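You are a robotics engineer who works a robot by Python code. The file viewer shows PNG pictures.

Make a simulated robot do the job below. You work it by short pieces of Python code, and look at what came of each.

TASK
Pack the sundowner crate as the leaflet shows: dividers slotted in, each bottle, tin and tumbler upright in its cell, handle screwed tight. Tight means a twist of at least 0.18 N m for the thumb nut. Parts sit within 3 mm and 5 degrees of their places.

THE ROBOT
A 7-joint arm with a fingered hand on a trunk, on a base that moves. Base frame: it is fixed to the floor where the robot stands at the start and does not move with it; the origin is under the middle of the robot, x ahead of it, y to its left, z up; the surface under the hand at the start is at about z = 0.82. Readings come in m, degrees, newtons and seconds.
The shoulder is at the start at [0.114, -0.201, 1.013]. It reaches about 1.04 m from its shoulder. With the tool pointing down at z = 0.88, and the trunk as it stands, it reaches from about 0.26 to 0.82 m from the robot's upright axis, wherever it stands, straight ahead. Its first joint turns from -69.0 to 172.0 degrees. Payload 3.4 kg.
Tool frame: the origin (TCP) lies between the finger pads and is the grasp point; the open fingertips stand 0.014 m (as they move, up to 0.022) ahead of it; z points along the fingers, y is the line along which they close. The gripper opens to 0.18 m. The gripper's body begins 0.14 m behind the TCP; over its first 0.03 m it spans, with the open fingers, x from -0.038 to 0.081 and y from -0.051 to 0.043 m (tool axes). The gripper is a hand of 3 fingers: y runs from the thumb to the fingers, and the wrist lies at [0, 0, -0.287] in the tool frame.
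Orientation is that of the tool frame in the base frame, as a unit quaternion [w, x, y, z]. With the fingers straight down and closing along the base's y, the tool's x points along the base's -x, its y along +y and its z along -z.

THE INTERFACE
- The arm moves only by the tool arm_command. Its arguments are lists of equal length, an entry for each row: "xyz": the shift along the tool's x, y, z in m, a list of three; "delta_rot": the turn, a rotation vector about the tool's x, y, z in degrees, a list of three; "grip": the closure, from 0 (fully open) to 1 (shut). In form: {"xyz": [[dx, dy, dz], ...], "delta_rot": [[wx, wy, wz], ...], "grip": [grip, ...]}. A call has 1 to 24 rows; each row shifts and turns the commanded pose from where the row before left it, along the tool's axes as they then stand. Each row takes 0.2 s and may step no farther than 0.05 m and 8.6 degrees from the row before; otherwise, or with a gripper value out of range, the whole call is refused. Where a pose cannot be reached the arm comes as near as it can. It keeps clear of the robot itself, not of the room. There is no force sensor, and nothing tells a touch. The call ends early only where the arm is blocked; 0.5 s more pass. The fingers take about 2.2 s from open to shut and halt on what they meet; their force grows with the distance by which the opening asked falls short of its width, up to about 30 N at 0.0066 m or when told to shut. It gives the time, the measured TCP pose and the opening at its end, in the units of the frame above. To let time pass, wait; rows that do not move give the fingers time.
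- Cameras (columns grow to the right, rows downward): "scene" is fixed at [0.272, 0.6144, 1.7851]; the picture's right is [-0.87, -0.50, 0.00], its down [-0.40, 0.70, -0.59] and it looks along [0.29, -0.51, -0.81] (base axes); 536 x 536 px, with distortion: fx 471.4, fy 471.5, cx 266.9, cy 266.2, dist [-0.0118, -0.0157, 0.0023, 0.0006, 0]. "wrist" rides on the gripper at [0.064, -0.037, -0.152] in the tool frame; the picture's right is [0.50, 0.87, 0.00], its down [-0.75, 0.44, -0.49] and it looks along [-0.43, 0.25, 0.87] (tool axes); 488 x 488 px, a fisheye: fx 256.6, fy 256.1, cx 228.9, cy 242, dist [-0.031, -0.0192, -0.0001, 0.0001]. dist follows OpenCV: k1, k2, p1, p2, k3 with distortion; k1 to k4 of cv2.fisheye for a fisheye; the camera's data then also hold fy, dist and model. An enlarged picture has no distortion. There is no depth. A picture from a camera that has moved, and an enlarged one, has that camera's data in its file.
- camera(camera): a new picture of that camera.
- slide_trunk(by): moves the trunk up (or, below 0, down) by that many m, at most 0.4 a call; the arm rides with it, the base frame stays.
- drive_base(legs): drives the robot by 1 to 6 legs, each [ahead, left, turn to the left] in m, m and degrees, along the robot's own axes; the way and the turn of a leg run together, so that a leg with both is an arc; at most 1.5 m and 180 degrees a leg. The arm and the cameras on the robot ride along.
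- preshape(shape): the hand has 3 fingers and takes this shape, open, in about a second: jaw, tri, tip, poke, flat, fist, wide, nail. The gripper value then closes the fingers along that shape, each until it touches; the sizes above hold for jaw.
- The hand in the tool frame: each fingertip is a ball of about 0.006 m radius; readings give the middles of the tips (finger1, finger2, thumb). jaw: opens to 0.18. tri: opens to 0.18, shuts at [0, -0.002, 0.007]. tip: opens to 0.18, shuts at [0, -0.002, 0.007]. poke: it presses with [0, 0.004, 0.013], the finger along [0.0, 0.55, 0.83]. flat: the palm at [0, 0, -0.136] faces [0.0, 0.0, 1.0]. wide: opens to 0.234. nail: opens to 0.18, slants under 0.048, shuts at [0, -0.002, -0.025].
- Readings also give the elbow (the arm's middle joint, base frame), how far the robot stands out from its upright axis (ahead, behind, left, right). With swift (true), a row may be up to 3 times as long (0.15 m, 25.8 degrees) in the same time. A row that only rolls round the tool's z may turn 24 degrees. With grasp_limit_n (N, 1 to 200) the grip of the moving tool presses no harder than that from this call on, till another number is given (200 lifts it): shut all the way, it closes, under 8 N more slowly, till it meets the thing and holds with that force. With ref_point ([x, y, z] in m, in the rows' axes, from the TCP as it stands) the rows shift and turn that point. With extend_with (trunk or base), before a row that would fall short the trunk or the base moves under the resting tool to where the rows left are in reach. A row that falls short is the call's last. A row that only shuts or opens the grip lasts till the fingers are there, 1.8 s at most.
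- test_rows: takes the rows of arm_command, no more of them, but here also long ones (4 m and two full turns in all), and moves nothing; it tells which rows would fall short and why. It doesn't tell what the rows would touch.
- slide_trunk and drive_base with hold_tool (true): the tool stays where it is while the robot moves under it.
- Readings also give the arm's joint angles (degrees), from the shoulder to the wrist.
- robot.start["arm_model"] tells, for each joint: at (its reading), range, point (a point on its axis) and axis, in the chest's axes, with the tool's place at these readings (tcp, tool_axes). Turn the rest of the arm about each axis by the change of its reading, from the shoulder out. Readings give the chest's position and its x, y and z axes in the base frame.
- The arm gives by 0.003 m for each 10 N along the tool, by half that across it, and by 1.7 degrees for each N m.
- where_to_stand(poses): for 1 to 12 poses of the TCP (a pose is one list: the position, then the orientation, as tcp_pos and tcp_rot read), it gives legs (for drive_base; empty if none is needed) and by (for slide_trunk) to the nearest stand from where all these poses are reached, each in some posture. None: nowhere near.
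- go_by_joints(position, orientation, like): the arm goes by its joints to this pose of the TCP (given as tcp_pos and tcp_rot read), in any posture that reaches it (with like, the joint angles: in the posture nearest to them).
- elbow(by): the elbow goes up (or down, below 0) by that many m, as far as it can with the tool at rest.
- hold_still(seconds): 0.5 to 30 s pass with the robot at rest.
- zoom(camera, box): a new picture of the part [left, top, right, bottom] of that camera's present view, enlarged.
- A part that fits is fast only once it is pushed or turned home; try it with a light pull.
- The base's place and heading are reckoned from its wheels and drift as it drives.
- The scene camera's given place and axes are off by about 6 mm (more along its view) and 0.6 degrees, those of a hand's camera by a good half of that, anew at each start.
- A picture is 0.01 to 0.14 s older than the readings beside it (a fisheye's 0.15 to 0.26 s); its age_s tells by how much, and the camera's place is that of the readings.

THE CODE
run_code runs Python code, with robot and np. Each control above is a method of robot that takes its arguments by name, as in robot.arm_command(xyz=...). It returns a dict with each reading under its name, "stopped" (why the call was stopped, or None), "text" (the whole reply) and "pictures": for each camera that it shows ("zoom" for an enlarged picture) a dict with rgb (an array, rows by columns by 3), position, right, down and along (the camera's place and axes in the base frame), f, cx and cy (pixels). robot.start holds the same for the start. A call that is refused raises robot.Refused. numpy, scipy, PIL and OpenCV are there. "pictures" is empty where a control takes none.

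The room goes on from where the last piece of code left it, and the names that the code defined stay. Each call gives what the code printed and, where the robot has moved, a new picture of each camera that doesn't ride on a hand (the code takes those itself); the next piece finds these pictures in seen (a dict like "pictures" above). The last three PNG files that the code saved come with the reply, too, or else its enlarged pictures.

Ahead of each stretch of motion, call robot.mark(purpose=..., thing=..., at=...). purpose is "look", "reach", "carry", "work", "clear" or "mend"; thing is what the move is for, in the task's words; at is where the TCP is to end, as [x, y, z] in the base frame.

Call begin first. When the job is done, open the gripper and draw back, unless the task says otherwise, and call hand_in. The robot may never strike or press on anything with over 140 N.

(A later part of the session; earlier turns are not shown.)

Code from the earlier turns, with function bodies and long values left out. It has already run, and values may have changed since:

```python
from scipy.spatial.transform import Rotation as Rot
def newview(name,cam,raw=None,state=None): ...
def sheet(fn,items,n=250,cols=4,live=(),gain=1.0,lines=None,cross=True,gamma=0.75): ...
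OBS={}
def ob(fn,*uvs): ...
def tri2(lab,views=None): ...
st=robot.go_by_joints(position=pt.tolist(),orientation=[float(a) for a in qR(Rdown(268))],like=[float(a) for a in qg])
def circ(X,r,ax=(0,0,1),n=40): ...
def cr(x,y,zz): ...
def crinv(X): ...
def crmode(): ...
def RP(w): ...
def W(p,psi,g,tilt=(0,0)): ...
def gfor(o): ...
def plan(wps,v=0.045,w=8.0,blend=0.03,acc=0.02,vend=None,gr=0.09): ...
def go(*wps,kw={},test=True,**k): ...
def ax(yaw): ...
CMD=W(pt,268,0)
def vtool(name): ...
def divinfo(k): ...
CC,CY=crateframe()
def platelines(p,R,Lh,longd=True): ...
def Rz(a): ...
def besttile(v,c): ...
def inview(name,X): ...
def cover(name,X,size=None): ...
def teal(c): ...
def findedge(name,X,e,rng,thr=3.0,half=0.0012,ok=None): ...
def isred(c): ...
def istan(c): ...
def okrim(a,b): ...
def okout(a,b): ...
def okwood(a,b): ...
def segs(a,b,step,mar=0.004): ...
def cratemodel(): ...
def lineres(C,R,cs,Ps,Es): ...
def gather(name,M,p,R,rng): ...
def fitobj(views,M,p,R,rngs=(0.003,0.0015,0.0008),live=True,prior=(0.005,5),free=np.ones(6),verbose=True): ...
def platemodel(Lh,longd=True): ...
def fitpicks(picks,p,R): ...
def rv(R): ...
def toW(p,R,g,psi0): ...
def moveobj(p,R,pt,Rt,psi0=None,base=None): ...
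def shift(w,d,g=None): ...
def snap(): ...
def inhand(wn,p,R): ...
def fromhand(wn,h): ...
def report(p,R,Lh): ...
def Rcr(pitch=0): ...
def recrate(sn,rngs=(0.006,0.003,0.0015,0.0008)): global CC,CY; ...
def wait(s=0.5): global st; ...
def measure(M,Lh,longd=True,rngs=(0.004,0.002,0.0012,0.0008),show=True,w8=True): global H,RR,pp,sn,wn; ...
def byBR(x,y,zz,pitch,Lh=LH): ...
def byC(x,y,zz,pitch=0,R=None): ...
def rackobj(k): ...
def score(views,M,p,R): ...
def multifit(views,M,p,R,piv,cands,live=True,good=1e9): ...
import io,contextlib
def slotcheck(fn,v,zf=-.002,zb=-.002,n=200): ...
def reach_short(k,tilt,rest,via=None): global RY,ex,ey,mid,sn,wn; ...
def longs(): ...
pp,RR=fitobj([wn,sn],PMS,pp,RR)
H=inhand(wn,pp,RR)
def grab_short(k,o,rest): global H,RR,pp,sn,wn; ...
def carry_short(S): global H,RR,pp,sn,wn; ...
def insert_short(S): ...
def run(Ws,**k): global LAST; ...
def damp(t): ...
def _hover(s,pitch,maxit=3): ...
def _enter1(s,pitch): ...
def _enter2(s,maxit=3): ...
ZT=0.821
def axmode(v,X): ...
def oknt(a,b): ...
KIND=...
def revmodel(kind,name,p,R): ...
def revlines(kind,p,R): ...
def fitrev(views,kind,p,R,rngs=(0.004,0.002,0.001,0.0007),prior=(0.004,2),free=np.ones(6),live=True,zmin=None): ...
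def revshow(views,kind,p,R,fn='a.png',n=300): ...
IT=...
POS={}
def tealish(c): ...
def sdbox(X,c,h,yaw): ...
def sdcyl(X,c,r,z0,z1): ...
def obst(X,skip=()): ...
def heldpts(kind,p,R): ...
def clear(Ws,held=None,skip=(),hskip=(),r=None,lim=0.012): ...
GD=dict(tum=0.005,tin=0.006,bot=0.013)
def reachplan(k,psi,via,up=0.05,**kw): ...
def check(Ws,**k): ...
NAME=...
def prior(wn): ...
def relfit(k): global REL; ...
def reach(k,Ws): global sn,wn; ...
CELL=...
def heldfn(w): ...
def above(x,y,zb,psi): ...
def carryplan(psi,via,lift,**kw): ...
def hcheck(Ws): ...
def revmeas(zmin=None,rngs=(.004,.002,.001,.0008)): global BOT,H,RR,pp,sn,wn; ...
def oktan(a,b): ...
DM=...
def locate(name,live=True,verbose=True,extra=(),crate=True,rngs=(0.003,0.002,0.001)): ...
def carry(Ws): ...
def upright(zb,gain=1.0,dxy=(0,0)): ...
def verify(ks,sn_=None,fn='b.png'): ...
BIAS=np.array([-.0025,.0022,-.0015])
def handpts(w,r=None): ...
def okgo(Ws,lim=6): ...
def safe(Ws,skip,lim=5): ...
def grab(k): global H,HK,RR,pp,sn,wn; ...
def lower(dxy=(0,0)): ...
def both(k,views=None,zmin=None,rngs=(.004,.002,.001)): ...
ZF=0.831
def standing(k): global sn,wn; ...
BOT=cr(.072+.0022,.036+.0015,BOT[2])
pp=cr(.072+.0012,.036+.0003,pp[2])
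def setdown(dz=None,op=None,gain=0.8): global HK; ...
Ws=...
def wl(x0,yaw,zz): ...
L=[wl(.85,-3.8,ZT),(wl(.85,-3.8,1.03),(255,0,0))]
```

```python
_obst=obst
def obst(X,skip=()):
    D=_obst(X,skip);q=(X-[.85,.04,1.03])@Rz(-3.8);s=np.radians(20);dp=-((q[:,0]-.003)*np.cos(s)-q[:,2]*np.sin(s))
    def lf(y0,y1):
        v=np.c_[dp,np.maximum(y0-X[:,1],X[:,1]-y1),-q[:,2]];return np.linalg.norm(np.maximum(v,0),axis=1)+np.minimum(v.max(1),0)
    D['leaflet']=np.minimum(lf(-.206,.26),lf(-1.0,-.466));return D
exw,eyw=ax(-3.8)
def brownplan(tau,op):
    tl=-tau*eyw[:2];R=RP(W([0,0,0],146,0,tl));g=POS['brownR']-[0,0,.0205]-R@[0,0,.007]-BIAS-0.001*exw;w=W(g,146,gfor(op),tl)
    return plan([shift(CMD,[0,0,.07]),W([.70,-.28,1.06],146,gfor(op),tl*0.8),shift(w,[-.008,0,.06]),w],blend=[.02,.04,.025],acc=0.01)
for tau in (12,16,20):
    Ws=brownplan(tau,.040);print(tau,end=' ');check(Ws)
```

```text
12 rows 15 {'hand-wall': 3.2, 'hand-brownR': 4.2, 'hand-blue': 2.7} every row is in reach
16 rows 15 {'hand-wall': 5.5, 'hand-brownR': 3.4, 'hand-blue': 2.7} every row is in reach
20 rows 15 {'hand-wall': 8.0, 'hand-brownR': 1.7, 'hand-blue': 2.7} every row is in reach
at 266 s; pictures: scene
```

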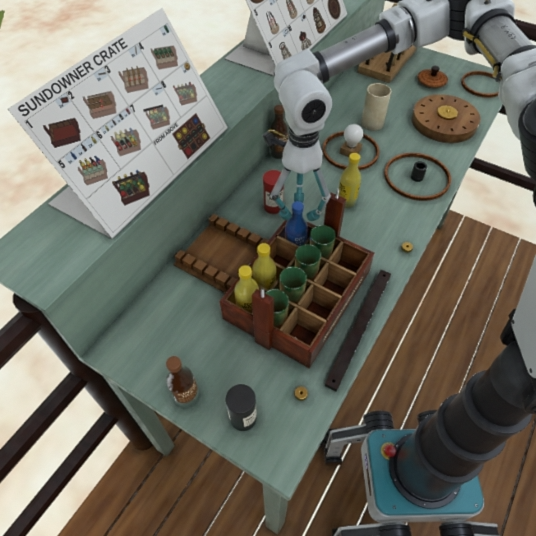

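```python
tl=-16*eyw[:2];Rb=RP(W([0,0,0],146,0,tl));gB=POS['brownR']-[0,0,.0205]-Rb@[0,0,.007]-0.001*exw;wB=W(gB-BIAS,146,gfor(.040),tl)
Ws=plan([shift(CMD,[0,0,.07]),W([.70,-.28,1.06],146,gfor(.04),tl*0.8),shift(wB,[-.012,0,.075]),shift(wB,[-.007,0,.04])],blend=[.02,.04,.02],acc=0.01)
if safe(Ws,('blue',)):
    robot.mark(purpose='reach',thing='ginger beer bottle',at=gB.tolist())
    run(Ws);wait();wn,sn=snap();a,B=relfit('brownR');revshow([wn],'bot',a,B)
    print(vtool(wn)[0]-gB,a-POS['brownR'])
    dw=a-POS['brownR']
    sheet('b.png',[(wn,'base',[.82,-.39,ZT],0.2,'top'),(wn,'top',[.82,-.39,1.03],0.2,'top')],n=400,live=[wn],lines=[np.array(wl(.85,-3.8,ZT))+dw,(np.array(wl(.85,-3.8,1.03))+dw,(255,0,0))],cross=False)
```

```text
rows 15 {'hand-blue': 2.7} every row is in reach
t 269.9 rows 15 tcp [0.7843, -0.3966, 1.0146] err [-2.1  1.3  1.9] [-0.03  0.19 -0.06] open 0.0405 q [63.4, 95.9, -82.3, 60.0, -76.9, 58.8, -64.6]
rev {'w97': (32, 0.07)} rel [ 11.    1.4 -27.3] vs world [1.5 1.9 0. ]
[-0.0065  0.0003  0.0411] [0.0015 0.0019 0.    ]
at 270 s; pictures: scene, a.png, b.png
```

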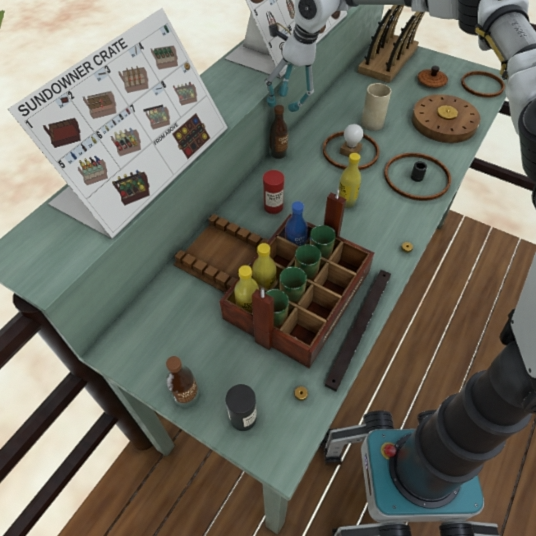

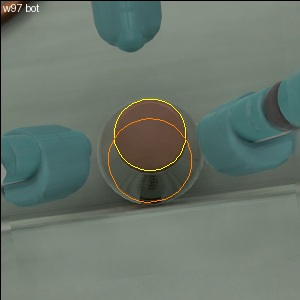

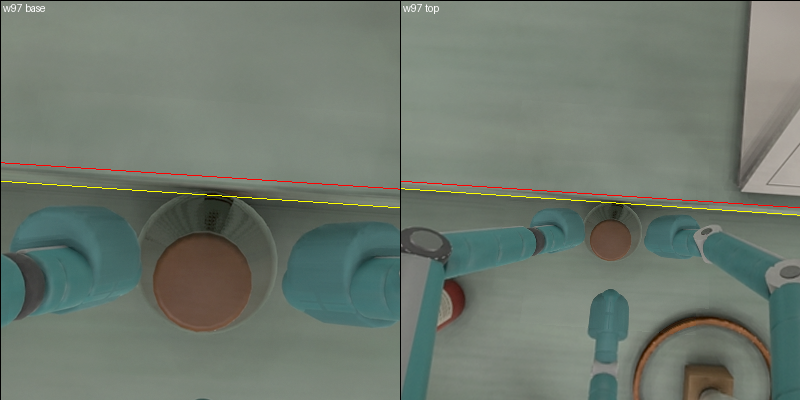

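```python
d=gB+dw-vtool(wn)[0];w=shift(CMD,d)
Ws=plan([shift(w,[-.0005,0,.022]),w],v=0.012,acc=0.006,blend=0.006);print(clear(Ws))
run(Ws);wait();wn,sn=snap();a,B=relfit('brownR')
T_,R_=vtool(wn);c=T_+R_@[0,0,.007];print('tips centre vs neck',(1000*(c-a)).round(1))
e=(a-c)*[1,1,0];REL=e+[0,0,GD['bot']]
grab('brownR');print(H[0],rv(RP(CMD)@H[1]))
robot.mark(purpose='carry',thing='ginger beer bottle',at=cr(*CELL['brownR'],.982).tolist())
go(shift(CMD,[-.006,0,.012]),shift(CMD,[-.075,0.02,.06]),v=0.02,acc=0.006,blend=0.008)
wait();wn,sn=snap();prior(wn);pp,RR=fromhand(wn,H)
sheet('a.png',[(v,'bot',pp-[0,0,.07],0.22,'view') for v in (wn,sn)],n=400,live=[wn,sn],lines=revlines('bot',pp,RR),cross=False)
```

```text
{'hand-wall': 4.6, 'hand-brownR': 2.0}
t 272.7 rows 6 tcp [0.7943, -0.3934, 0.9711] err [-0.1  3.  -0.5] [-0.06  0.08 -0.06] open 0.0405 q [60.1, 92.4, -85.7, 56.5, -72.4, 53.2, -66.5]
rev {'w98': (31, 0.22)} rel [ 3.  -1.9 15.4] vs world [0.5 1.  0. ]
tips centre vs neck [ -1.1   1.7 -22.1]
t 275.1 rows 3 tcp [0.794, -0.3966, 0.9721] err [-1.4  1.3  0.5] [-0.03  0.19 -0.06] open 0.0208 q [60.1, 92.2, -85.5, 55.8, -72.4, 53.6, -67.0]
tips r [0.0159 0.0168 0.0147] z [0.0066 0.0076 0.0067]
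rev {'w99': (31, 0.26)} rel [ 2.6 -0.1 15.8] vs world [ 1.7 -0.1  0. ]
[ 0.0059 -0.0035 -0.0144] [ 0.07 -0.06  0.1 ]
t 277.3 rows 8 tcp [0.718, -0.3786, 1.0316] err [-2.4 -0.7 -0. ] [-0.03  0.19 -0.06] open 0.0213 q [66.4, 106.7, -85.4, 78.3, -81.0, 57.4, -56.0]
at 278 s; pictures: scene, a.png
```

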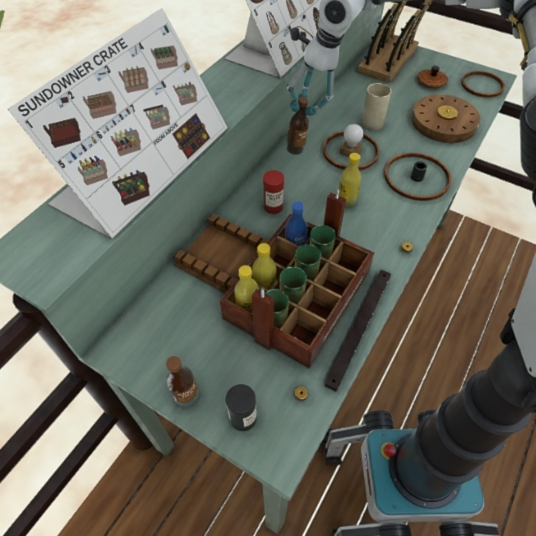

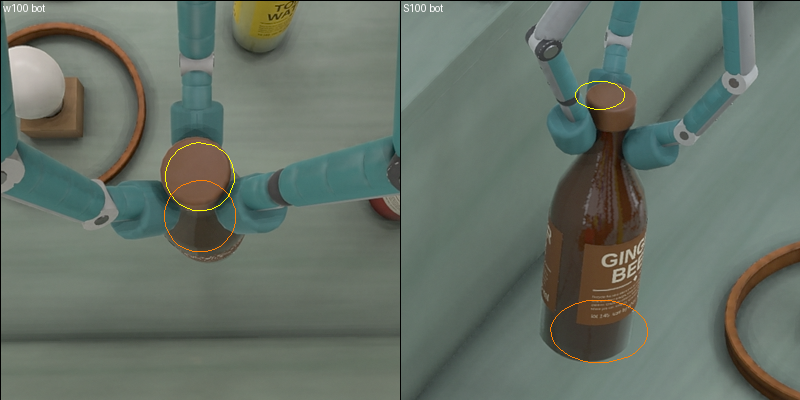

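```python
piv=vtool(wn)[0]-[0,0,.007];D=Rot.from_rotvec(np.radians(-6*eyw)).as_matrix()
pp,RR=fitrev([wn,sn],'bot',piv+D@(pp-piv),D@RR,rngs=(.006,.004,.002,.001),prior=(.004,4));H=inhand(wn,pp,RR);print(rv(RR),H[0])
tl=-6*eyw[:2]
def ab2(x,y,zb): return W(cr(x,y,zb+.164-.015)-BIAS,146,1.0,tl)
Ws=plan([ab2(.225,-.33,.955),ab2(.17,-.06,.945),ab2(.092,-.036,.925)],v=0.035,acc=0.008,blend=[.03,.04])
if okgo(Ws):
    run(Ws);wait();wn,sn=snap();prior(wn);recrate(sn);locate(wn,extra=[(DM,CC,Rcr())]);pp,RR=fromhand(wn,H);piv=vtool(wn)[0]-[0,0,.007]
    D=Rot.from_rotvec(0.7*np.cross(RR[:,2],[0,0,1.])).as_matrix()
    pp,RR=fitrev([wn,sn],'bot',piv+D@(pp-piv),D@RR,rngs=(.007,.004,.002,.001),prior=(.004,4));H=inhand(wn,pp,RR);BOT=pp-RR[:,2]*.164;print(RR[:,2],H[0],crinv(pp),crinv(BOT))
    sheet('a.png',[(v,'bot',pp-[0,0,.07],0.18,'view') for v in (wn,sn)],n=350,lines=revlines('bot',pp,RR),cross=False)
```

```text
rev {'w100': (45, 0.2), 'S100': (39, 0.27)} [-7.55 -7.47  0.56] [ 0.0025  0.0005 -0.0113]
rows 17 {'obj-blue': -3.3} every row is in reach
at 278 s; pictures: scene, 1734_zoom.png
```

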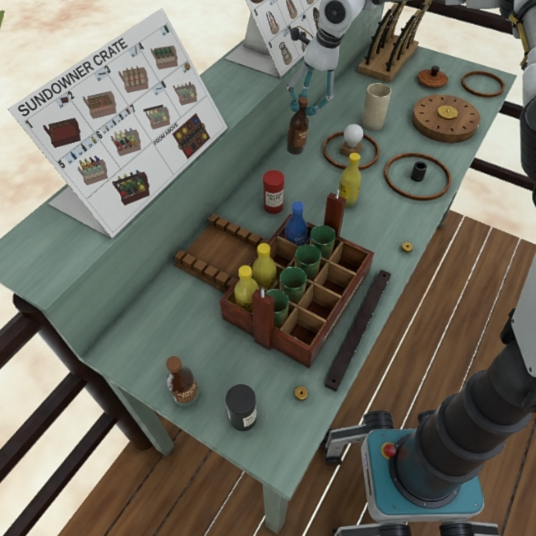

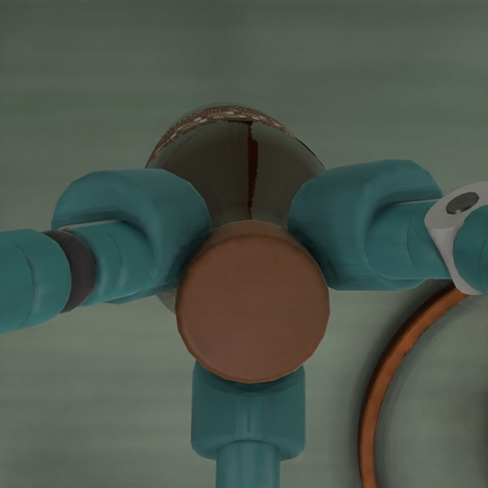

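```python
ob('a.png',(197,172,'tC'),(612,96,'tC'),(208,226,'tB'),(585,332,'tB'))
tc,e1=tri2('tC');tb,e2=tri2('tB');print(tc,e1,tb,e2,np.linalg.norm(tc-tb))
zax=(tc-tb)/np.linalg.norm(tc-tb);RR=Rot.from_rotvec(np.cross([0,0,1.],zax)).as_matrix();pp=tc;H=inhand(wn,pp,RR);print(rv(RR),H[0])
for k in [k for k in OBS if k[1] in('tC','tB')]:OBS.pop(k)
sheet('a.png',[(v,'bot',pp-[0,0,.07],0.18,'view') for v in (wn,sn)],n=350,lines=revlines('bot',pp,RR),cross=False)
Ws=plan([ab2(.225,-.33,.955),ab2(.175,-.04,.945),ab2(.10,-.036,.925)],v=0.035,acc=0.008,blend=[.03,.035]);okgo(Ws)
```

```text
[ 0.7167 -0.3784  1.0445] {'w100': 2.07, 'S100': 2.07} [ 0.7286 -0.3712  0.8821] {'w100': 0.8, 'S100': 0.8} 0.16295256259449567
[ 2.53 -4.17  0.  ] [ 0.0036  0.0005 -0.0143]
rows 17 {} every row is in reach
at 278 s; pictures: scene, a.png
```

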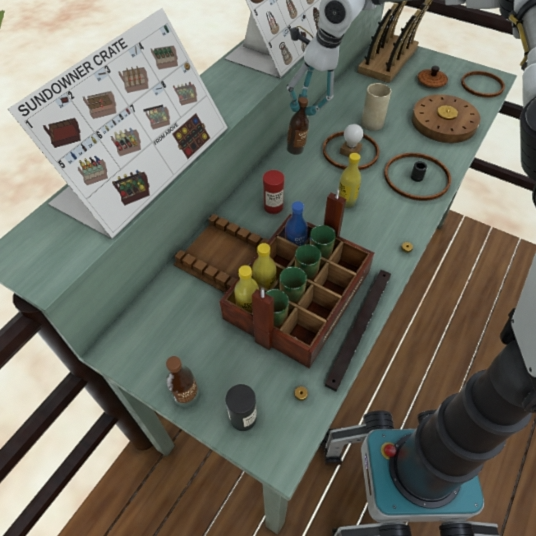

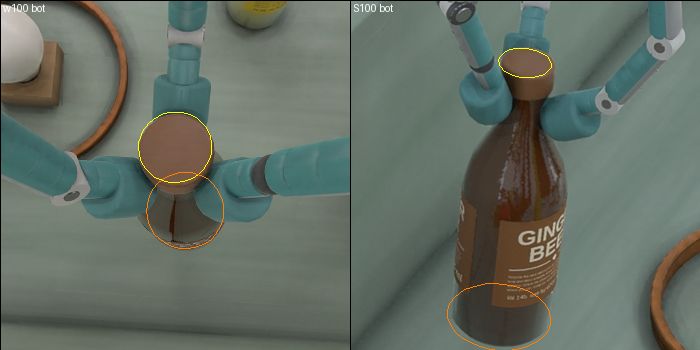

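```python
run(Ws);wait();wn,sn=snap();prior(wn);recrate(sn);locate(wn,extra=[(DM,CC,Rcr())]);pp,RR=fromhand(wn,H);piv=vtool(wn)[0]-[0,0,.007]
D=Rot.from_rotvec(0.7*np.cross(RR[:,2],[0,0,1.])).as_matrix()
pp,RR=fitrev([wn,sn],'bot',piv+D@(pp-piv),D@RR,rngs=(.006,.004,.002,.001),prior=(.003,2));H=inhand(wn,pp,RR);BOT=pp-RR[:,2]*.164;print(RR[:,2],H[0],crinv(pp),crinv(BOT))
sheet('a.png',[(v,'bot',pp-[0,0,.07],0.18,'view') for v in (wn,sn)],n=400,lines=revlines('bot',pp,RR),cross=False)
```

```text
t 282.1 rows 17 tcp [0.614, -0.0064, 1.0758] err [-1.8  2.   0.3] [ 0.22  0.29 -0.1 ] open 0.0212 q [65.2, 82.2, -64.3, 112.5, -97.9, 89.6, 2.5]
crate moved [ 0.01 -0.   -0.  ] 0.0
w101 n 119 med 0.22 d [-0.08 -0.07 -0.08] [-0.   1.1 -1.9] err [-3.19  2.19 -2.4 ] [ 0.24  0.38 -0.13]
rev {'w101': (49, 0.2), 'S101': (48, 0.21)} [ 0.0706 -0.0516  0.9962] [ 0.0038 -0.0007 -0.0143] [ 0.1016 -0.0374  1.0877] [ 0.0894 -0.0299  0.9243]
at 283 s; pictures: scene, a.png
```

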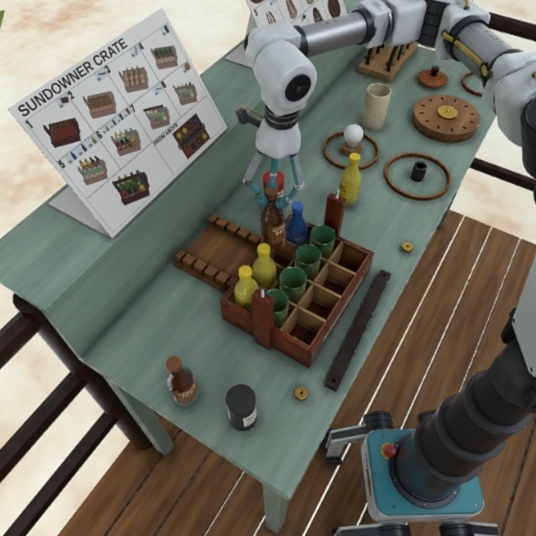

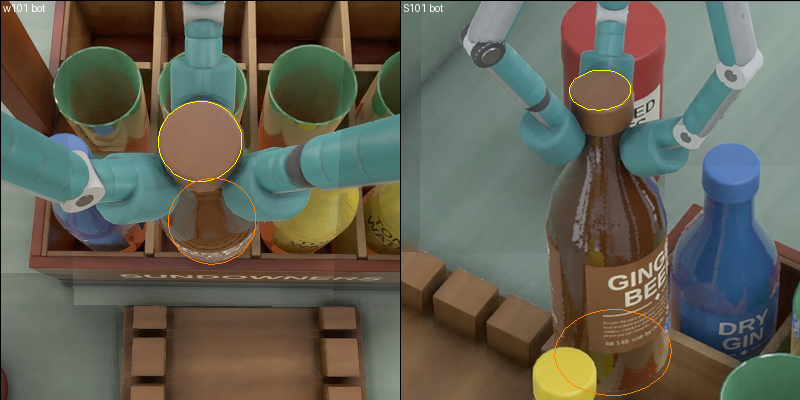

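```python
t=upright(CC[2]+.012);print(t-CMD)
Ws=plan([t],v=0.015,w=1.5,acc=0.006)
if okgo(Ws):run(Ws);revmeas();sheet('a.png',[(v,'bot',pp-[0,0,.07],0.16,'view') for v in (wn,sn)],n=400,lines=revlines('bot',pp,RR),cross=False)
```

```text
[-0.0285  0.003  -0.0124  0.1408 -2.9414 -4.0483  0.    ]
rows 6 {} every row is in reach
t 284.3 rows 6 tcp [0.5857, -0.0056, 1.0633] err [-1.6 -0.2  0.2] [-0.05  0.39 -0.26] open 0.0206 q [64.0, 82.4, -65.1, 120.8, -103.9, 90.3, 10.5]
w102 n 101 med 0.25 d [-0.09 -0.02 -0.  ] [-1.2  1.1 -1.1] err [-2.14  2.2  -2.3 ] [-0.    0.42 -0.22]
rev {'w102': (36, 0.2), 'S102': (49, 0.32)} top [1.7 0.9] bottom [ 0.2 -1.1 80. ] H [ 0.0041 -0.0015 -0.0136]
at 285 s; pictures: scene, a.png
```

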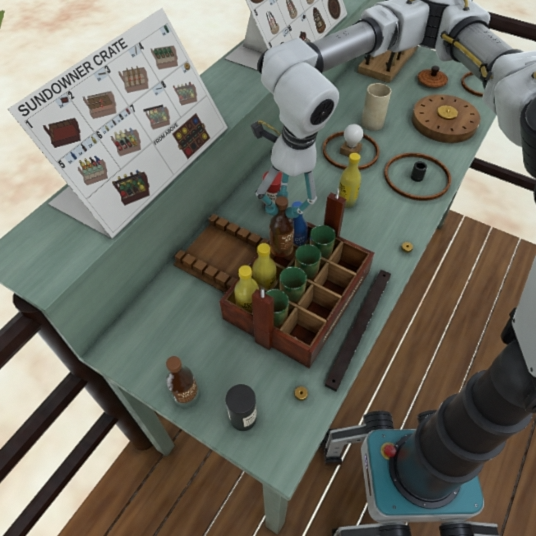

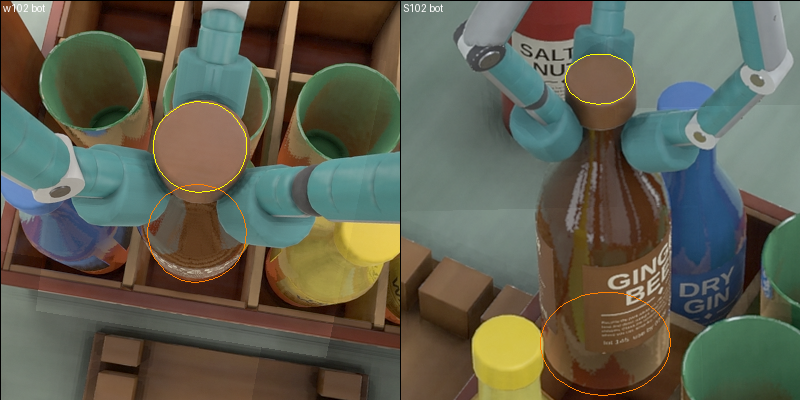

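```python
lower()
sheet('b.png',[(v,'rim',cr(*CELL[HK],CC[2]),0.09,crmode()) for v in (wn,sn)],n=330,lines=[circ(cr(*CELL[HK],CC[2]),.029,n=80)],live=[wn,sn])
```

```text
{}
t 286.6 rows 7 tcp [0.5836, -0.0058, 0.9868] err [-2.   0.2 -1.3] [-0.13  0.1  -0.19] open 0.0203 q [56.7, 81.5, -69.3, 119.9, -111.6, 80.5, 13.0]
w103 n 129 med 0.25 d [-0.02 -0.03 -0.01] [-1.3  0.9 -2.9] err [-2.97  2.58 -3.66] [-0.08  0.14 -0.2 ]
rev {'w103': (35, 0.19), 'S103': (26, 0.3)} top [-1.1  1.1] bottom [  8.7 -16.1   5.2] H [ 0.0037 -0.0022 -0.014 ]
at 287 s; pictures: scene, a.png, b.png
```

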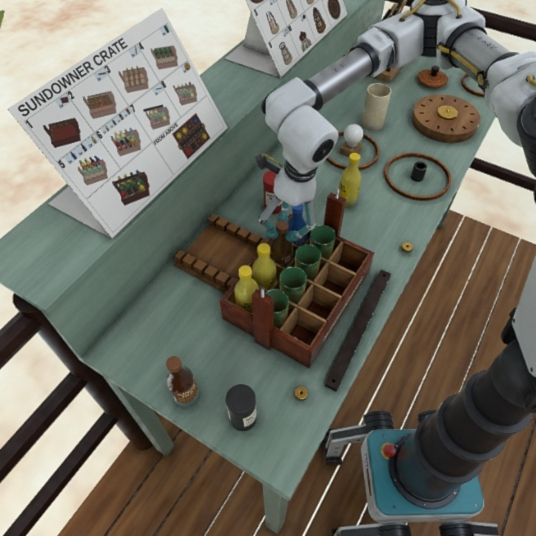

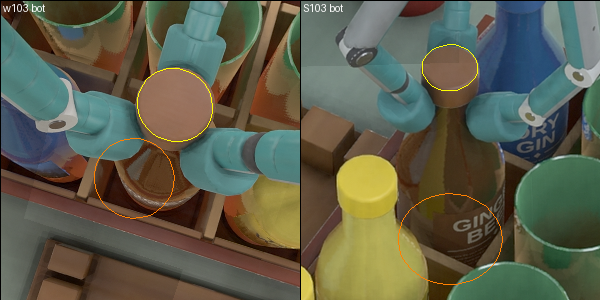

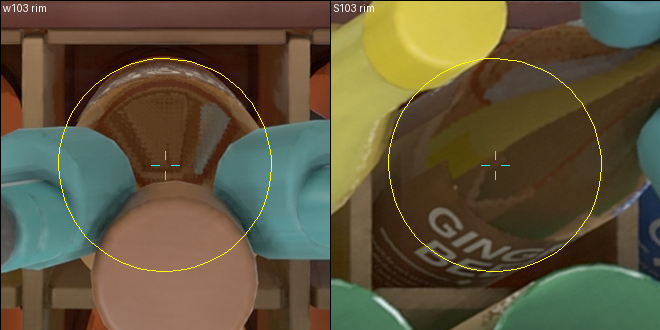

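```python
BOT=cr(*CELL[HK],pp[2]-.164);pp=cr(*CELL[HK],pp[2])
setdown(op=.044);a,e=standing('brownR')
```

```text
corr [0. 0.] dz 4.8
t 288.9 rows 1 tcp [0.5846, -0.0046, 0.9823] err [-1.   1.4 -1. ] [-0.13  0.1  -0.19] open 0.0448 q [56.4, 81.3, -69.5, 119.5, -111.9, 80.0, 13.0]
rev {'w104': (30, 0.19), 'S104': (18, 0.14)} brownR [-0.2 -0.3 -0.3]
at 289 s; pictures: scene, b.png
```

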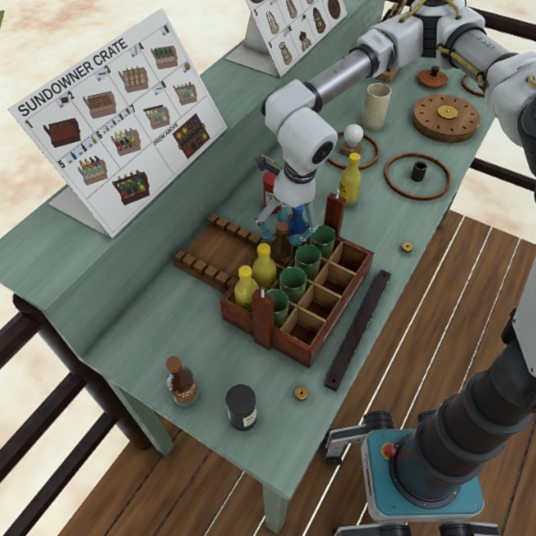

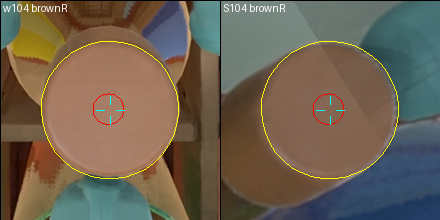

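```python
Ws=reachplan('red',161,[shift(CMD,[-.004,0,.065]),W([.66,-.12,1.05],155,gfor(.07))],up=0.04,blend=[.02,.04,.03])
if safe(Ws,('brownR','red'),lim=3):reach('red',Ws)
```

```text
rows 12 {'hand-red': 9.7, 'hand-brownR': 6.8} every row is in reach
t 292.2 rows 12 tcp [0.7057, -0.1949, 0.9267] err [-1.3 -0.7  1.2] [ 0.13  0.09 -0.23] open 0.0758 q [48.1, 85.4, -69.4, 77.6, -88.6, 68.4, -50.4]
rev {'w105': (71, 0.26)} rel [1.  2.2 6.1] vs world [0.7 2.  0. ]
at 293 s; pictures: scene, a.png
```

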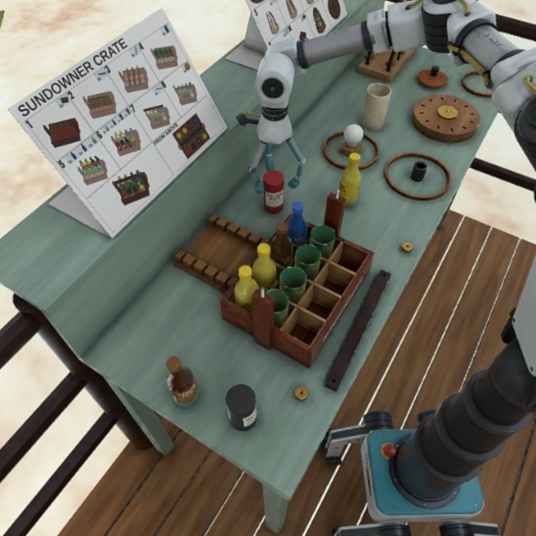

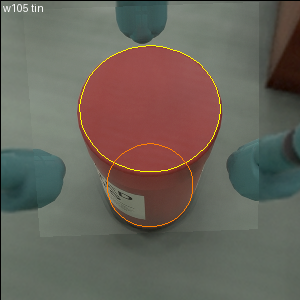

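```python
grab('red');print(H[0])
Ws=carryplan(161,[(.13,-.13,1.02,161),(-.03,.055,1.02,161),(-.078,.106,.99,161),(-.074,.108,.94,161)],.99,v=0.042,acc=0.01,blend=[.04,.04,.03,.02,.01])
if okgo(Ws):carry(Ws)
```

```text
t 294.9 rows 3 tcp [0.7061, -0.1918, 0.9249] err [-1.8  0.5 -0.6] [ 0.13  0.09 -0.23] open 0.0512 q [48.2, 85.0, -69.4, 77.6, -88.9, 68.5, -50.1]
tips r [0.0313 0.033  0.0291] z [0.0069 0.0072 0.0062]
rev {'w106': (72, 0.43)} rel [-1.2 -1.6  5.6] vs world [ 0.2 -0.7  0. ]
[-0.0007  0.0019 -0.0056]
rows 20 {'obj-crate': 12.0} every row is in reach
t 299.4 rows 20 tcp [0.4542, 0.1486, 1.0188] err [-2.  -0.9  2.8] [ 0.02  0.11 -0.23] open 0.0508 q [58.0, 57.1, -64.2, 125.5, -105.1, 98.1, 21.6]
w107 n 119 med 0.2 d [-0.06  0.12 -0.01] [-2.1  1.8 -0.6] err [-3.02  2.61  1.14] [ 0.23  0.1  -0.21]
rev {'w107': (61, 0.23), 'S107': (44, 0.29)} top [ 0.1 -0.2] bottom [ 0.7  2.4 84.4] H [-0.      0.0022 -0.0072]
at 300 s; pictures: scene, a.png
```

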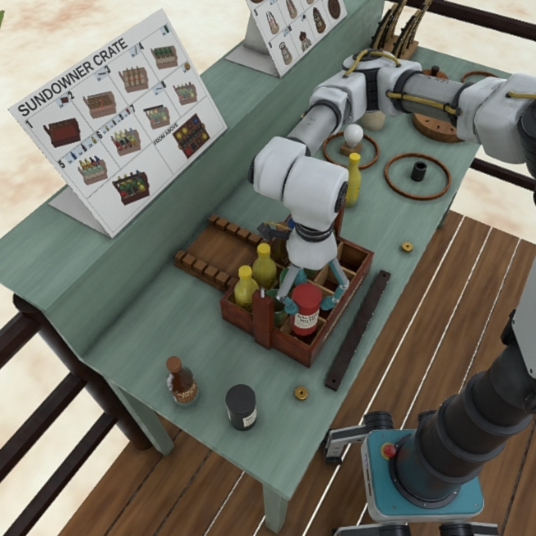

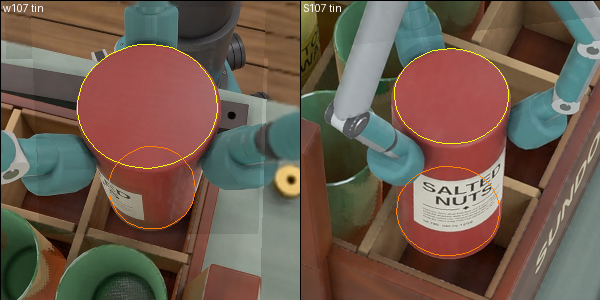

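```python
def revmeas(zmin=None,rngs=(.004,.002,.001,.0008)):
    global wn,sn,pp,RR,H,BOT
    wait();wn,sn=snap();prior(wn)
    with contextlib.redirect_stdout(io.StringIO()):recrate(sn,(0.003,0.0015,0.0008));locate(wn,extra=[(DM,CC,Rcr())])
    p,R=fromhand(wn,H);kind=IT[HK]
    pp,RR=fitrev([wn,sn],kind,p,R,rngs=rngs,zmin=zmin,prior=(0.002,1.0 if zmin is None else 0.15));H=inhand(wn,pp,RR);c=np.array([*CELL[HK],0])
    BOT=pp-RR[:,2]*KIND[kind]['h'];print('top',(1000*(crinv(pp)-c))[:2].round(1),'bottom',(1000*(crinv(BOT)-c-[0,0,ZF])).round(1),'H',H[0])
def finish(op=None):
    lower();k=HK
    if np.linalg.norm((BOT-cr(*CELL[HK],0))[:2])<0.004 and 0.001<BOT[2]-ZF<0.009:
        setdown(op=op);return standing(k)
a,e=finish()
```

```text
{}
t 302.0 rows 8 tcp [0.4551, 0.1515, 0.9386] err [-1.  2.  2.] [ 0.15  0.   -0.23] open 0.0508 q [52.4, 55.5, -69.7, 120.2, -113.3, 91.5, 19.2]
rev {'w108': (39, 0.23), 'S108': (28, 0.17)} top [2.2 2. ] bottom [2.5 2.  5.5] H [ 0.0009  0.0015 -0.0084]
corr [-2.1 -1.5] dz 6.3
t 304.7 rows 1 tcp [0.4523, 0.1499, 0.9328] err [-1.7  1.8  2.5] [ 0.17  0.11 -0.23] open 0.0684 q [51.6, 55.4, -70.1, 120.3, -114.1, 90.9, 19.4]
rev {'w109': (33, 0.24), 'S109': (24, 0.31)} red [-0.4 -1.3  2.5]
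at 305 s; pictures: scene, a.png, b.png
```

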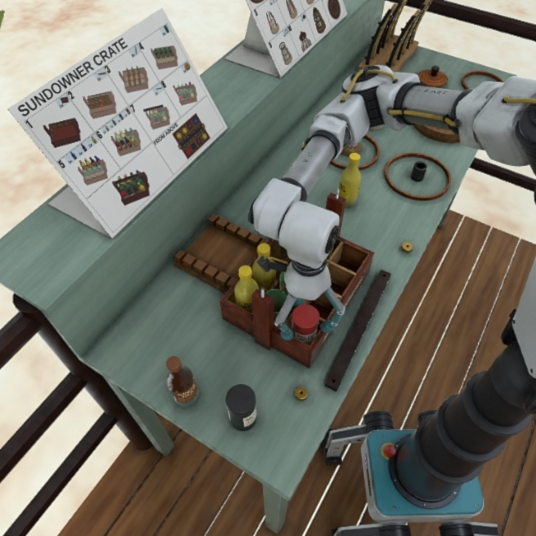

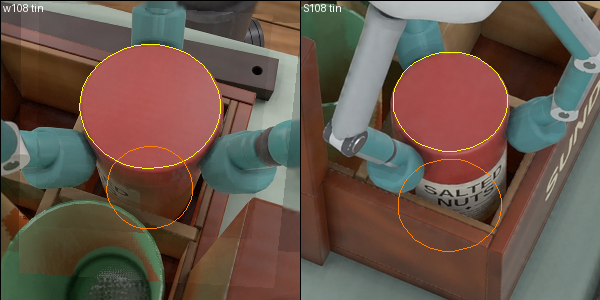

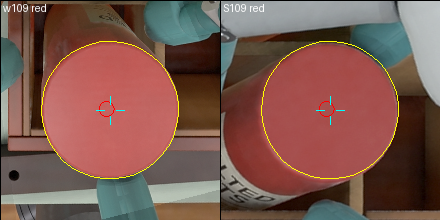

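```python
KIND['tin']['h']=0.1105;POS['black'][2]=0.931
Ws=reachplan('black',131,[shift(CMD,[0,0,.065]),W(cr(-.11,.19,1.0),145,gfor(.074))],up=0.04,blend=[.02,.04,.03])
if safe(Ws,('black','red')):reach('black',Ws)
```

```text
rows 11 {'hand-black': 9.7, 'hand-red': 4.7} every row is in reach
t 307.9 rows 11 tcp [0.4864, 0.3576, 0.9276] err [-1.9  0.4  1.1] [-0.26 -0.01 -0.03] open 0.0752 q [57.9, 25.1, -69.3, 91.2, -119.1, 96.0, 47.3]
rev {'w110': (70, 0.3)} rel [-1.2 -1.   5.1] vs world [-2.  -1.2  0. ]
at 308 s; pictures: scene, a.png
```

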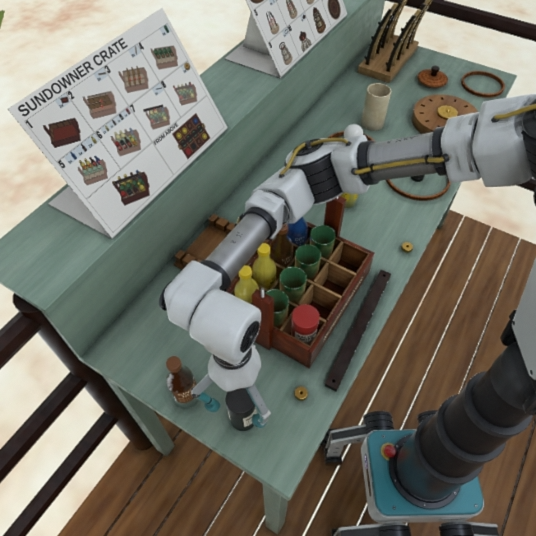

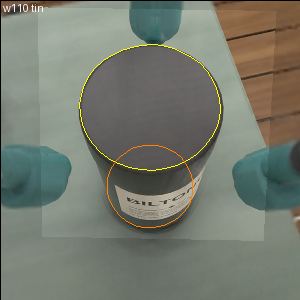

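```python
grab('black');print(H[0])
Ws=carryplan(131,[(-.085,.19,.962,131),(-.075,.036,.962,131)],.95,v=0.04,acc=0.01,blend=[.04,.04,.012])
if okgo(Ws):carry(Ws)
```

```text
t 310.4 rows 3 tcp [0.485, 0.357, 0.9276] err [-2.2  0.7  1.9] [-0.26 -0.01 -0.03] open 0.0514 q [57.8, 25.1, -69.3, 91.4, -119.1, 96.0, 47.5]
tips r [0.0319 0.0325 0.0287] z [0.0071 0.0073 0.0064]
rev {'w111': (53, 0.23)} rel [-1.6 -1.4  5.7] vs world [-4.3 -3.2  0. ]
[ 0.      0.0021 -0.0057]
rows 15 {} every row is in reach
t 314.1 rows 15 tcp [0.4512, 0.0806, 1.0172] err [ 0.1  2.9 -0.2] [0.   0.   0.07] open 0.0511 q [61.0, 71.2, -71.0, 131.0, -102.7, 89.7, 46.3]
rev {'w112': (52, 0.17), 'S112': (44, 0.29)} top [1.  1.9] bottom [ 3.4  3.8 80.1] H [ 0.001   0.0022 -0.0067]
at 315 s; pictures: scene, a.png
```

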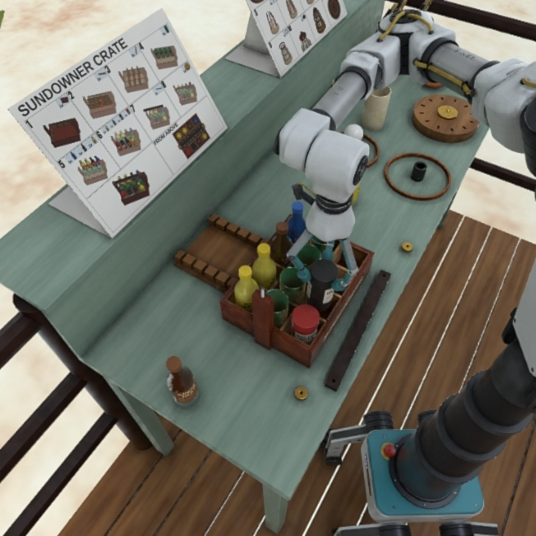

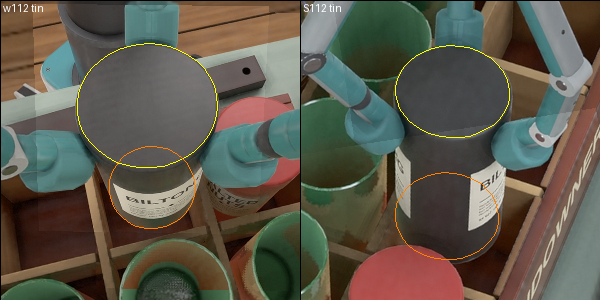

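```python
a,e=finish(op=.066)
```

```text
{}
t 316.6 rows 8 tcp [0.4467, 0.0762, 0.9412] err [-3.2  0.4 -1.1] [ 0.17  0.14 -0.03] open 0.0509 q [53.8, 69.3, -74.9, 126.3, -110.3, 83.1, 44.7]
rev {'w113': (28, 0.08), 'S113': (21, 0.26)} top [-1.9 -1.3] bottom [-2.3 -0.7  5.4] H [ 0.0015  0.0023 -0.0063]
corr [1.8 0. ] dz 6.2
t 319.7 rows 1 tcp [0.4505, 0.0752, 0.9361] err [-1.2 -0.6 -0. ] [ 0.07  0.19 -0.03] open 0.0657 q [53.2, 69.3, -75.2, 125.5, -110.8, 82.2, 44.1]
rev {'w114': (18, 0.41), 'S114': (24, 0.2)} black [-1.2 -2.4 -1.9]
at 320 s; pictures: scene, a.png, b.png
```

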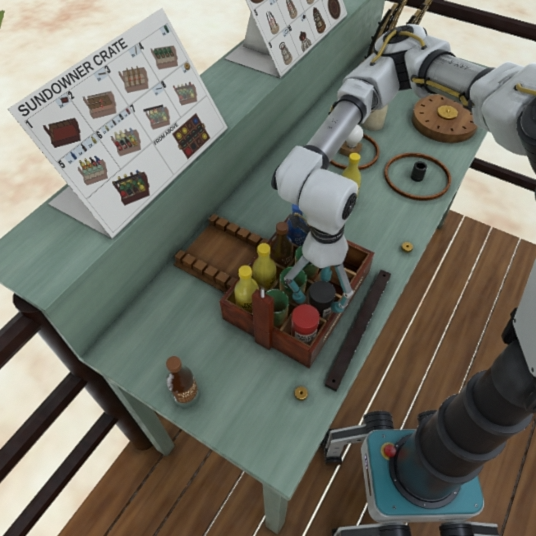

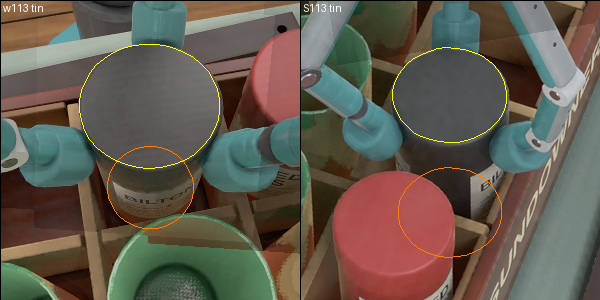

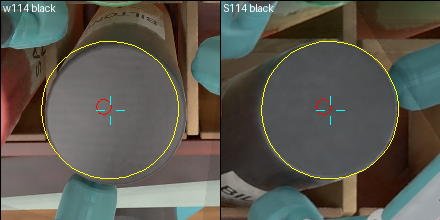

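```python
zt=0.9420
sheet('a.png',[(v,k,cr(*CELL[k],zt),0.075,crmode()) for k in ('black','red') for v in (wn,sn)],n=300,lines=[circ(cr(*CELL[k],zt),.0279,n=80) for k in ('black','red')],live=[wn,sn],gamma=0.55)
```

```text
at 320 s; pictures: a.png
```

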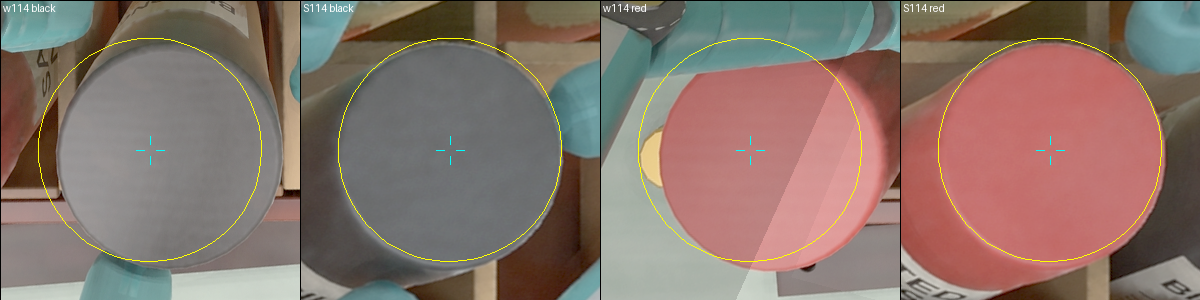

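```python
POS['black']=cr(-.0733,.0357,.942);POS['red']=cr(-.0733,.107,.942)
Ws=reachplan('brownL',170,[shift(CMD,[0,0,.075]),W(cr(-.10,.15,1.04),145,gfor(.05)),W(cr(-.03,.29,1.05),160,gfor(.046))],up=0.04,blend=[.02,.04,.05,.03])
if safe(Ws,('black','brownL'),lim=3):reach('brownL',Ws)
```

```text
rows 15 {'hand-brownL': 9.0, 'hand-black': 1.4} every row is in reach
t 323.8 rows 15 tcp [0.618, 0.373, 0.9744] err [-0.3 -0.3  0.9] [-0.1   0.12 -0.1 ] open 0.047 q [72.3, 24.5, -76.3, 69.8, -107.4, 90.1, -7.5]
rev {'w115': (66, 0.26)} rel [-2.1 -0.3 11.7] vs world [-2.2 -2.6 -0. ]
at 324 s; pictures: scene, a.png
```

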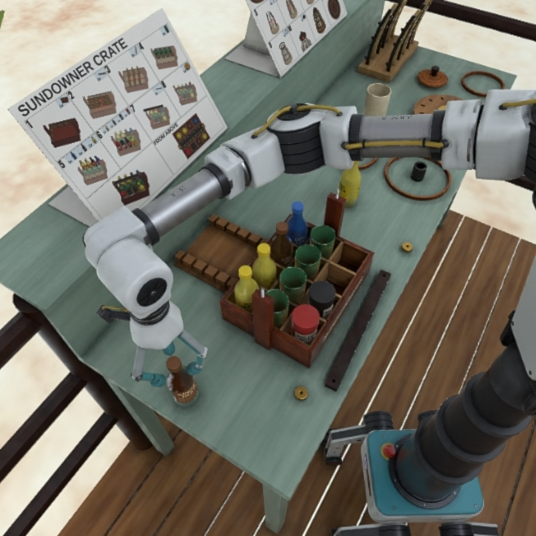

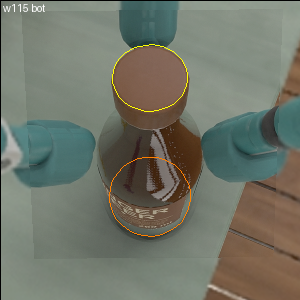

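```python
locate.__defaults__=(True,True,(),True,(0.002,0.0015,0.001))
grab('brownL');print(H[0])
Ws=carryplan(172,[(-.08,.235,.962,171),(-.072,.09,.965,172),(-.072,-.034,.963,172)],.92,v=0.04,acc=0.009,blend=[.04,.05,.04,.012])
ok=okgo(Ws)
```

```text
t 326.4 rows 3 tcp [0.6158, 0.3735, 0.9726] err [-0.6  0.2  0.3] [-0.1   0.12 -0.21] open 0.0194 q [72.1, 24.3, -76.4, 69.9, -107.5, 89.9, -7.3]
tips r [0.0158 0.0171 0.0141] z [0.0073 0.0062 0.0067]
rev {'w116': (53, 0.17)} rel [-1.4 -1.4 15.2] vs world [-2.5 -3.2 -0. ]
[-0.0012  0.0017 -0.0152]
rows 19 {} every row is in reach
at 326 s; pictures: scene, 1942_zoom.png
```

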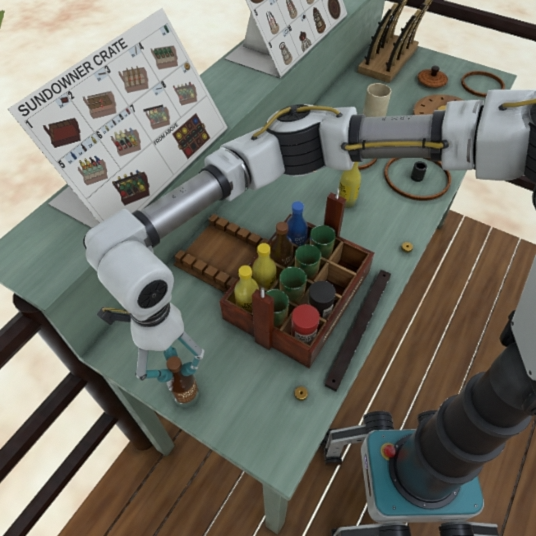

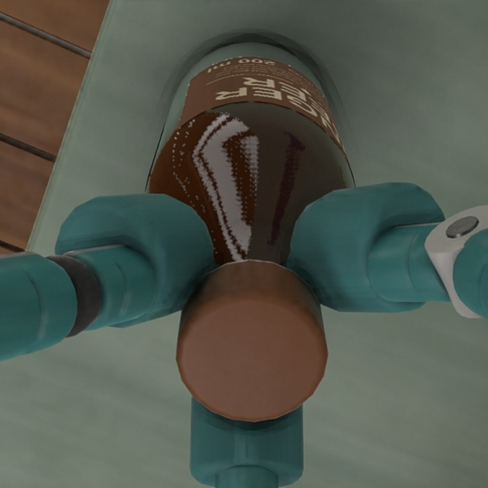

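```python
carry(Ws);print(st['chest position'],st['elbow'])
```

```text
t 331.2 rows 19 tcp [0.4472, 0.0051, 1.0594] err [ 1.7 -0.8 -2. ] [ 0.02  0.34 -0.02] open 0.0209 q [65.9, 87.6, -71.2, 135.8, -94.5, 87.3, -4.6]
rev {'w117': (67, 0.36), 'S117': (53, 0.12)} top [ 2.2 -0. ] bottom [ 0.5  4.  77. ] H [-0.0003  0.0018 -0.0135]
[0.0605, 0.1315, 1.3801] [0.3962, -0.3437, 1.3729]
at 332 s; pictures: scene, a.png
```

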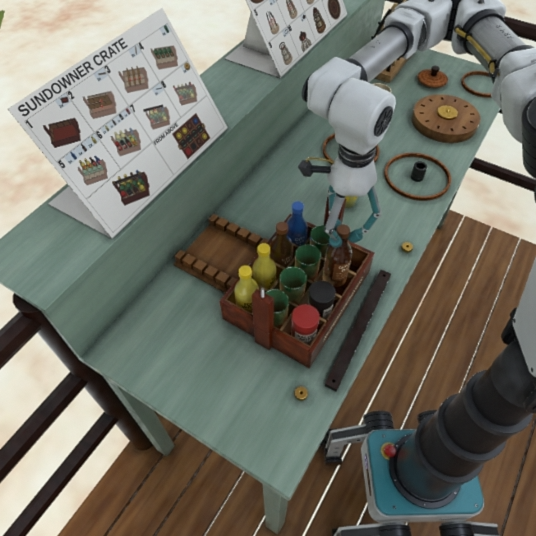

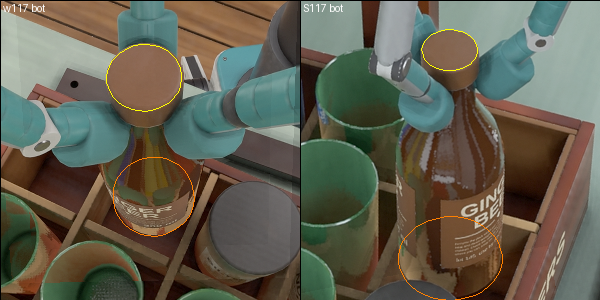

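```python
a,e=finish()
```

```text
{}
t 333.5 rows 7 tcp [0.4427, 0.0073, 0.9917] err [-0.7  1.5  2.3] [ 0.17  0.12 -0.15] open 0.02 q [58.8, 84.3, -75.9, 134.4, -105.1, 81.4, -1.8]
rev {'w118': (41, 0.24), 'S118': (31, 0.19)} top [-1.4  0.3] bottom [-1.   0.3  7.4] H [-0.0003  0.002  -0.0132]
corr [0.8 0. ] dz 8.2
t 336.4 rows 1 tcp [0.4427, 0.0059, 0.9811] err [-1.5  0.1 -0.2] [ 0.16  0.   -0.15] open 0.0415 q [57.9, 84.1, -76.5, 133.9, -106.3, 80.3, -1.9]
rev {'w119': (28, 0.23), 'S119': (24, 0.11)} brownL [-1.4 -1.7 -1.1]
at 337 s; pictures: scene, a.png, b.png
```

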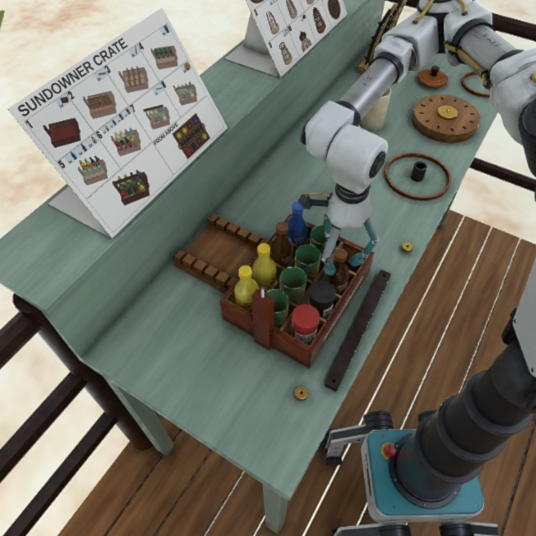

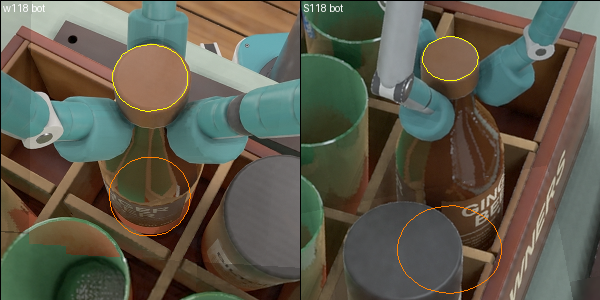

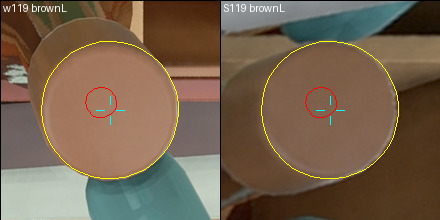

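```python
Ws=reachplan('yel1',118,[shift(CMD,[0,0,.07]),W(cr(-.06,-.13,1.085),150,gfor(.046)),W(cr(.0,-.28,1.07),125,gfor(.046))],up=0.04,blend=[.02,.04,.05,.03])
if safe(Ws,('yel1','brownL'),lim=5):reach('yel1',Ws)
```

```text
rows 14 {'hand-yel1': 9.0, 'hand-brownL': 4.4} every row is in reach
t 340.3 rows 14 tcp [0.5302, -0.3057, 0.9735] err [-3.5  0.6  0. ] [-0.14  0.22  0.15] open 0.045 q [66.1, 116.4, -95.0, 102.9, -85.3, 62.1, -14.2]
rev {'w120': (63, 0.15)} rel [ 3.8 -0.3 13.3] vs world [ 1.1 -0.2 -0. ]
at 341 s; pictures: scene, a.png
```

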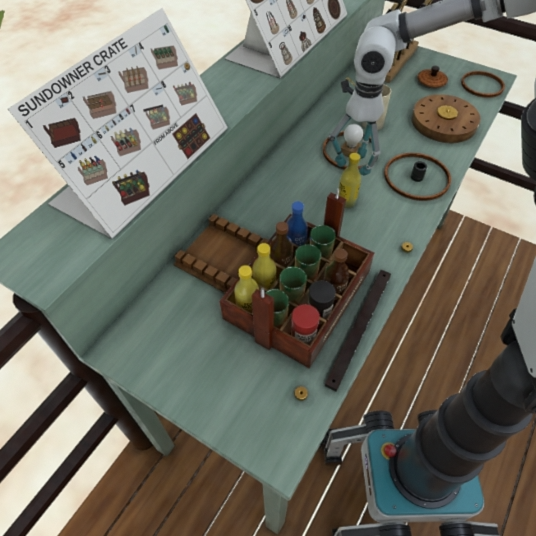

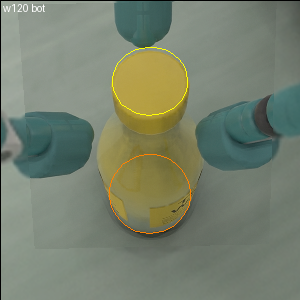

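```python
grab('yel1');print(H[0])
Ws=carryplan(118,[(-.078,-.22,.925,118),(-.074,-.115,.922,118)],.91,v=0.04,acc=0.009,blend=[.035,.04,.008])
if okgo(Ws):carry(Ws)
```

```text
t 342.9 rows 3 tcp [0.5334, -0.3055, 0.9738] err [-3.7  0.8  0.3] [-0.14  0.22  0.15] open 0.0208 q [66.1, 115.9, -94.8, 102.3, -85.3, 62.2, -14.2]
tips r [0.0159 0.0165 0.0137] z [0.0071 0.0071 0.0055]
rev {'w121': (65, 0.16)} rel [-0.4 -0.4 12.3] vs world [ 0.4 -1.4 -0. ]
[ 0.0002  0.0006 -0.0123]
rows 13 {'obj-crate': 11.9} every row is in reach
t 346.2 rows 13 tcp [0.4367, -0.0657, 1.0614] err [-2.6  1.2 -2.9] [0.06 0.1  0.15] open 0.0201 q [62.5, 104.5, -70.6, 137.9, -91.2, 80.2, 35.6]
rev {'w122': (62, 0.2), 'S122': (27, 0.25)} top [-3.6 -3.5] bottom [-2.   3.1 79. ] H [ 0.0006  0.002  -0.0115]
at 347 s; pictures: scene, a.png
```

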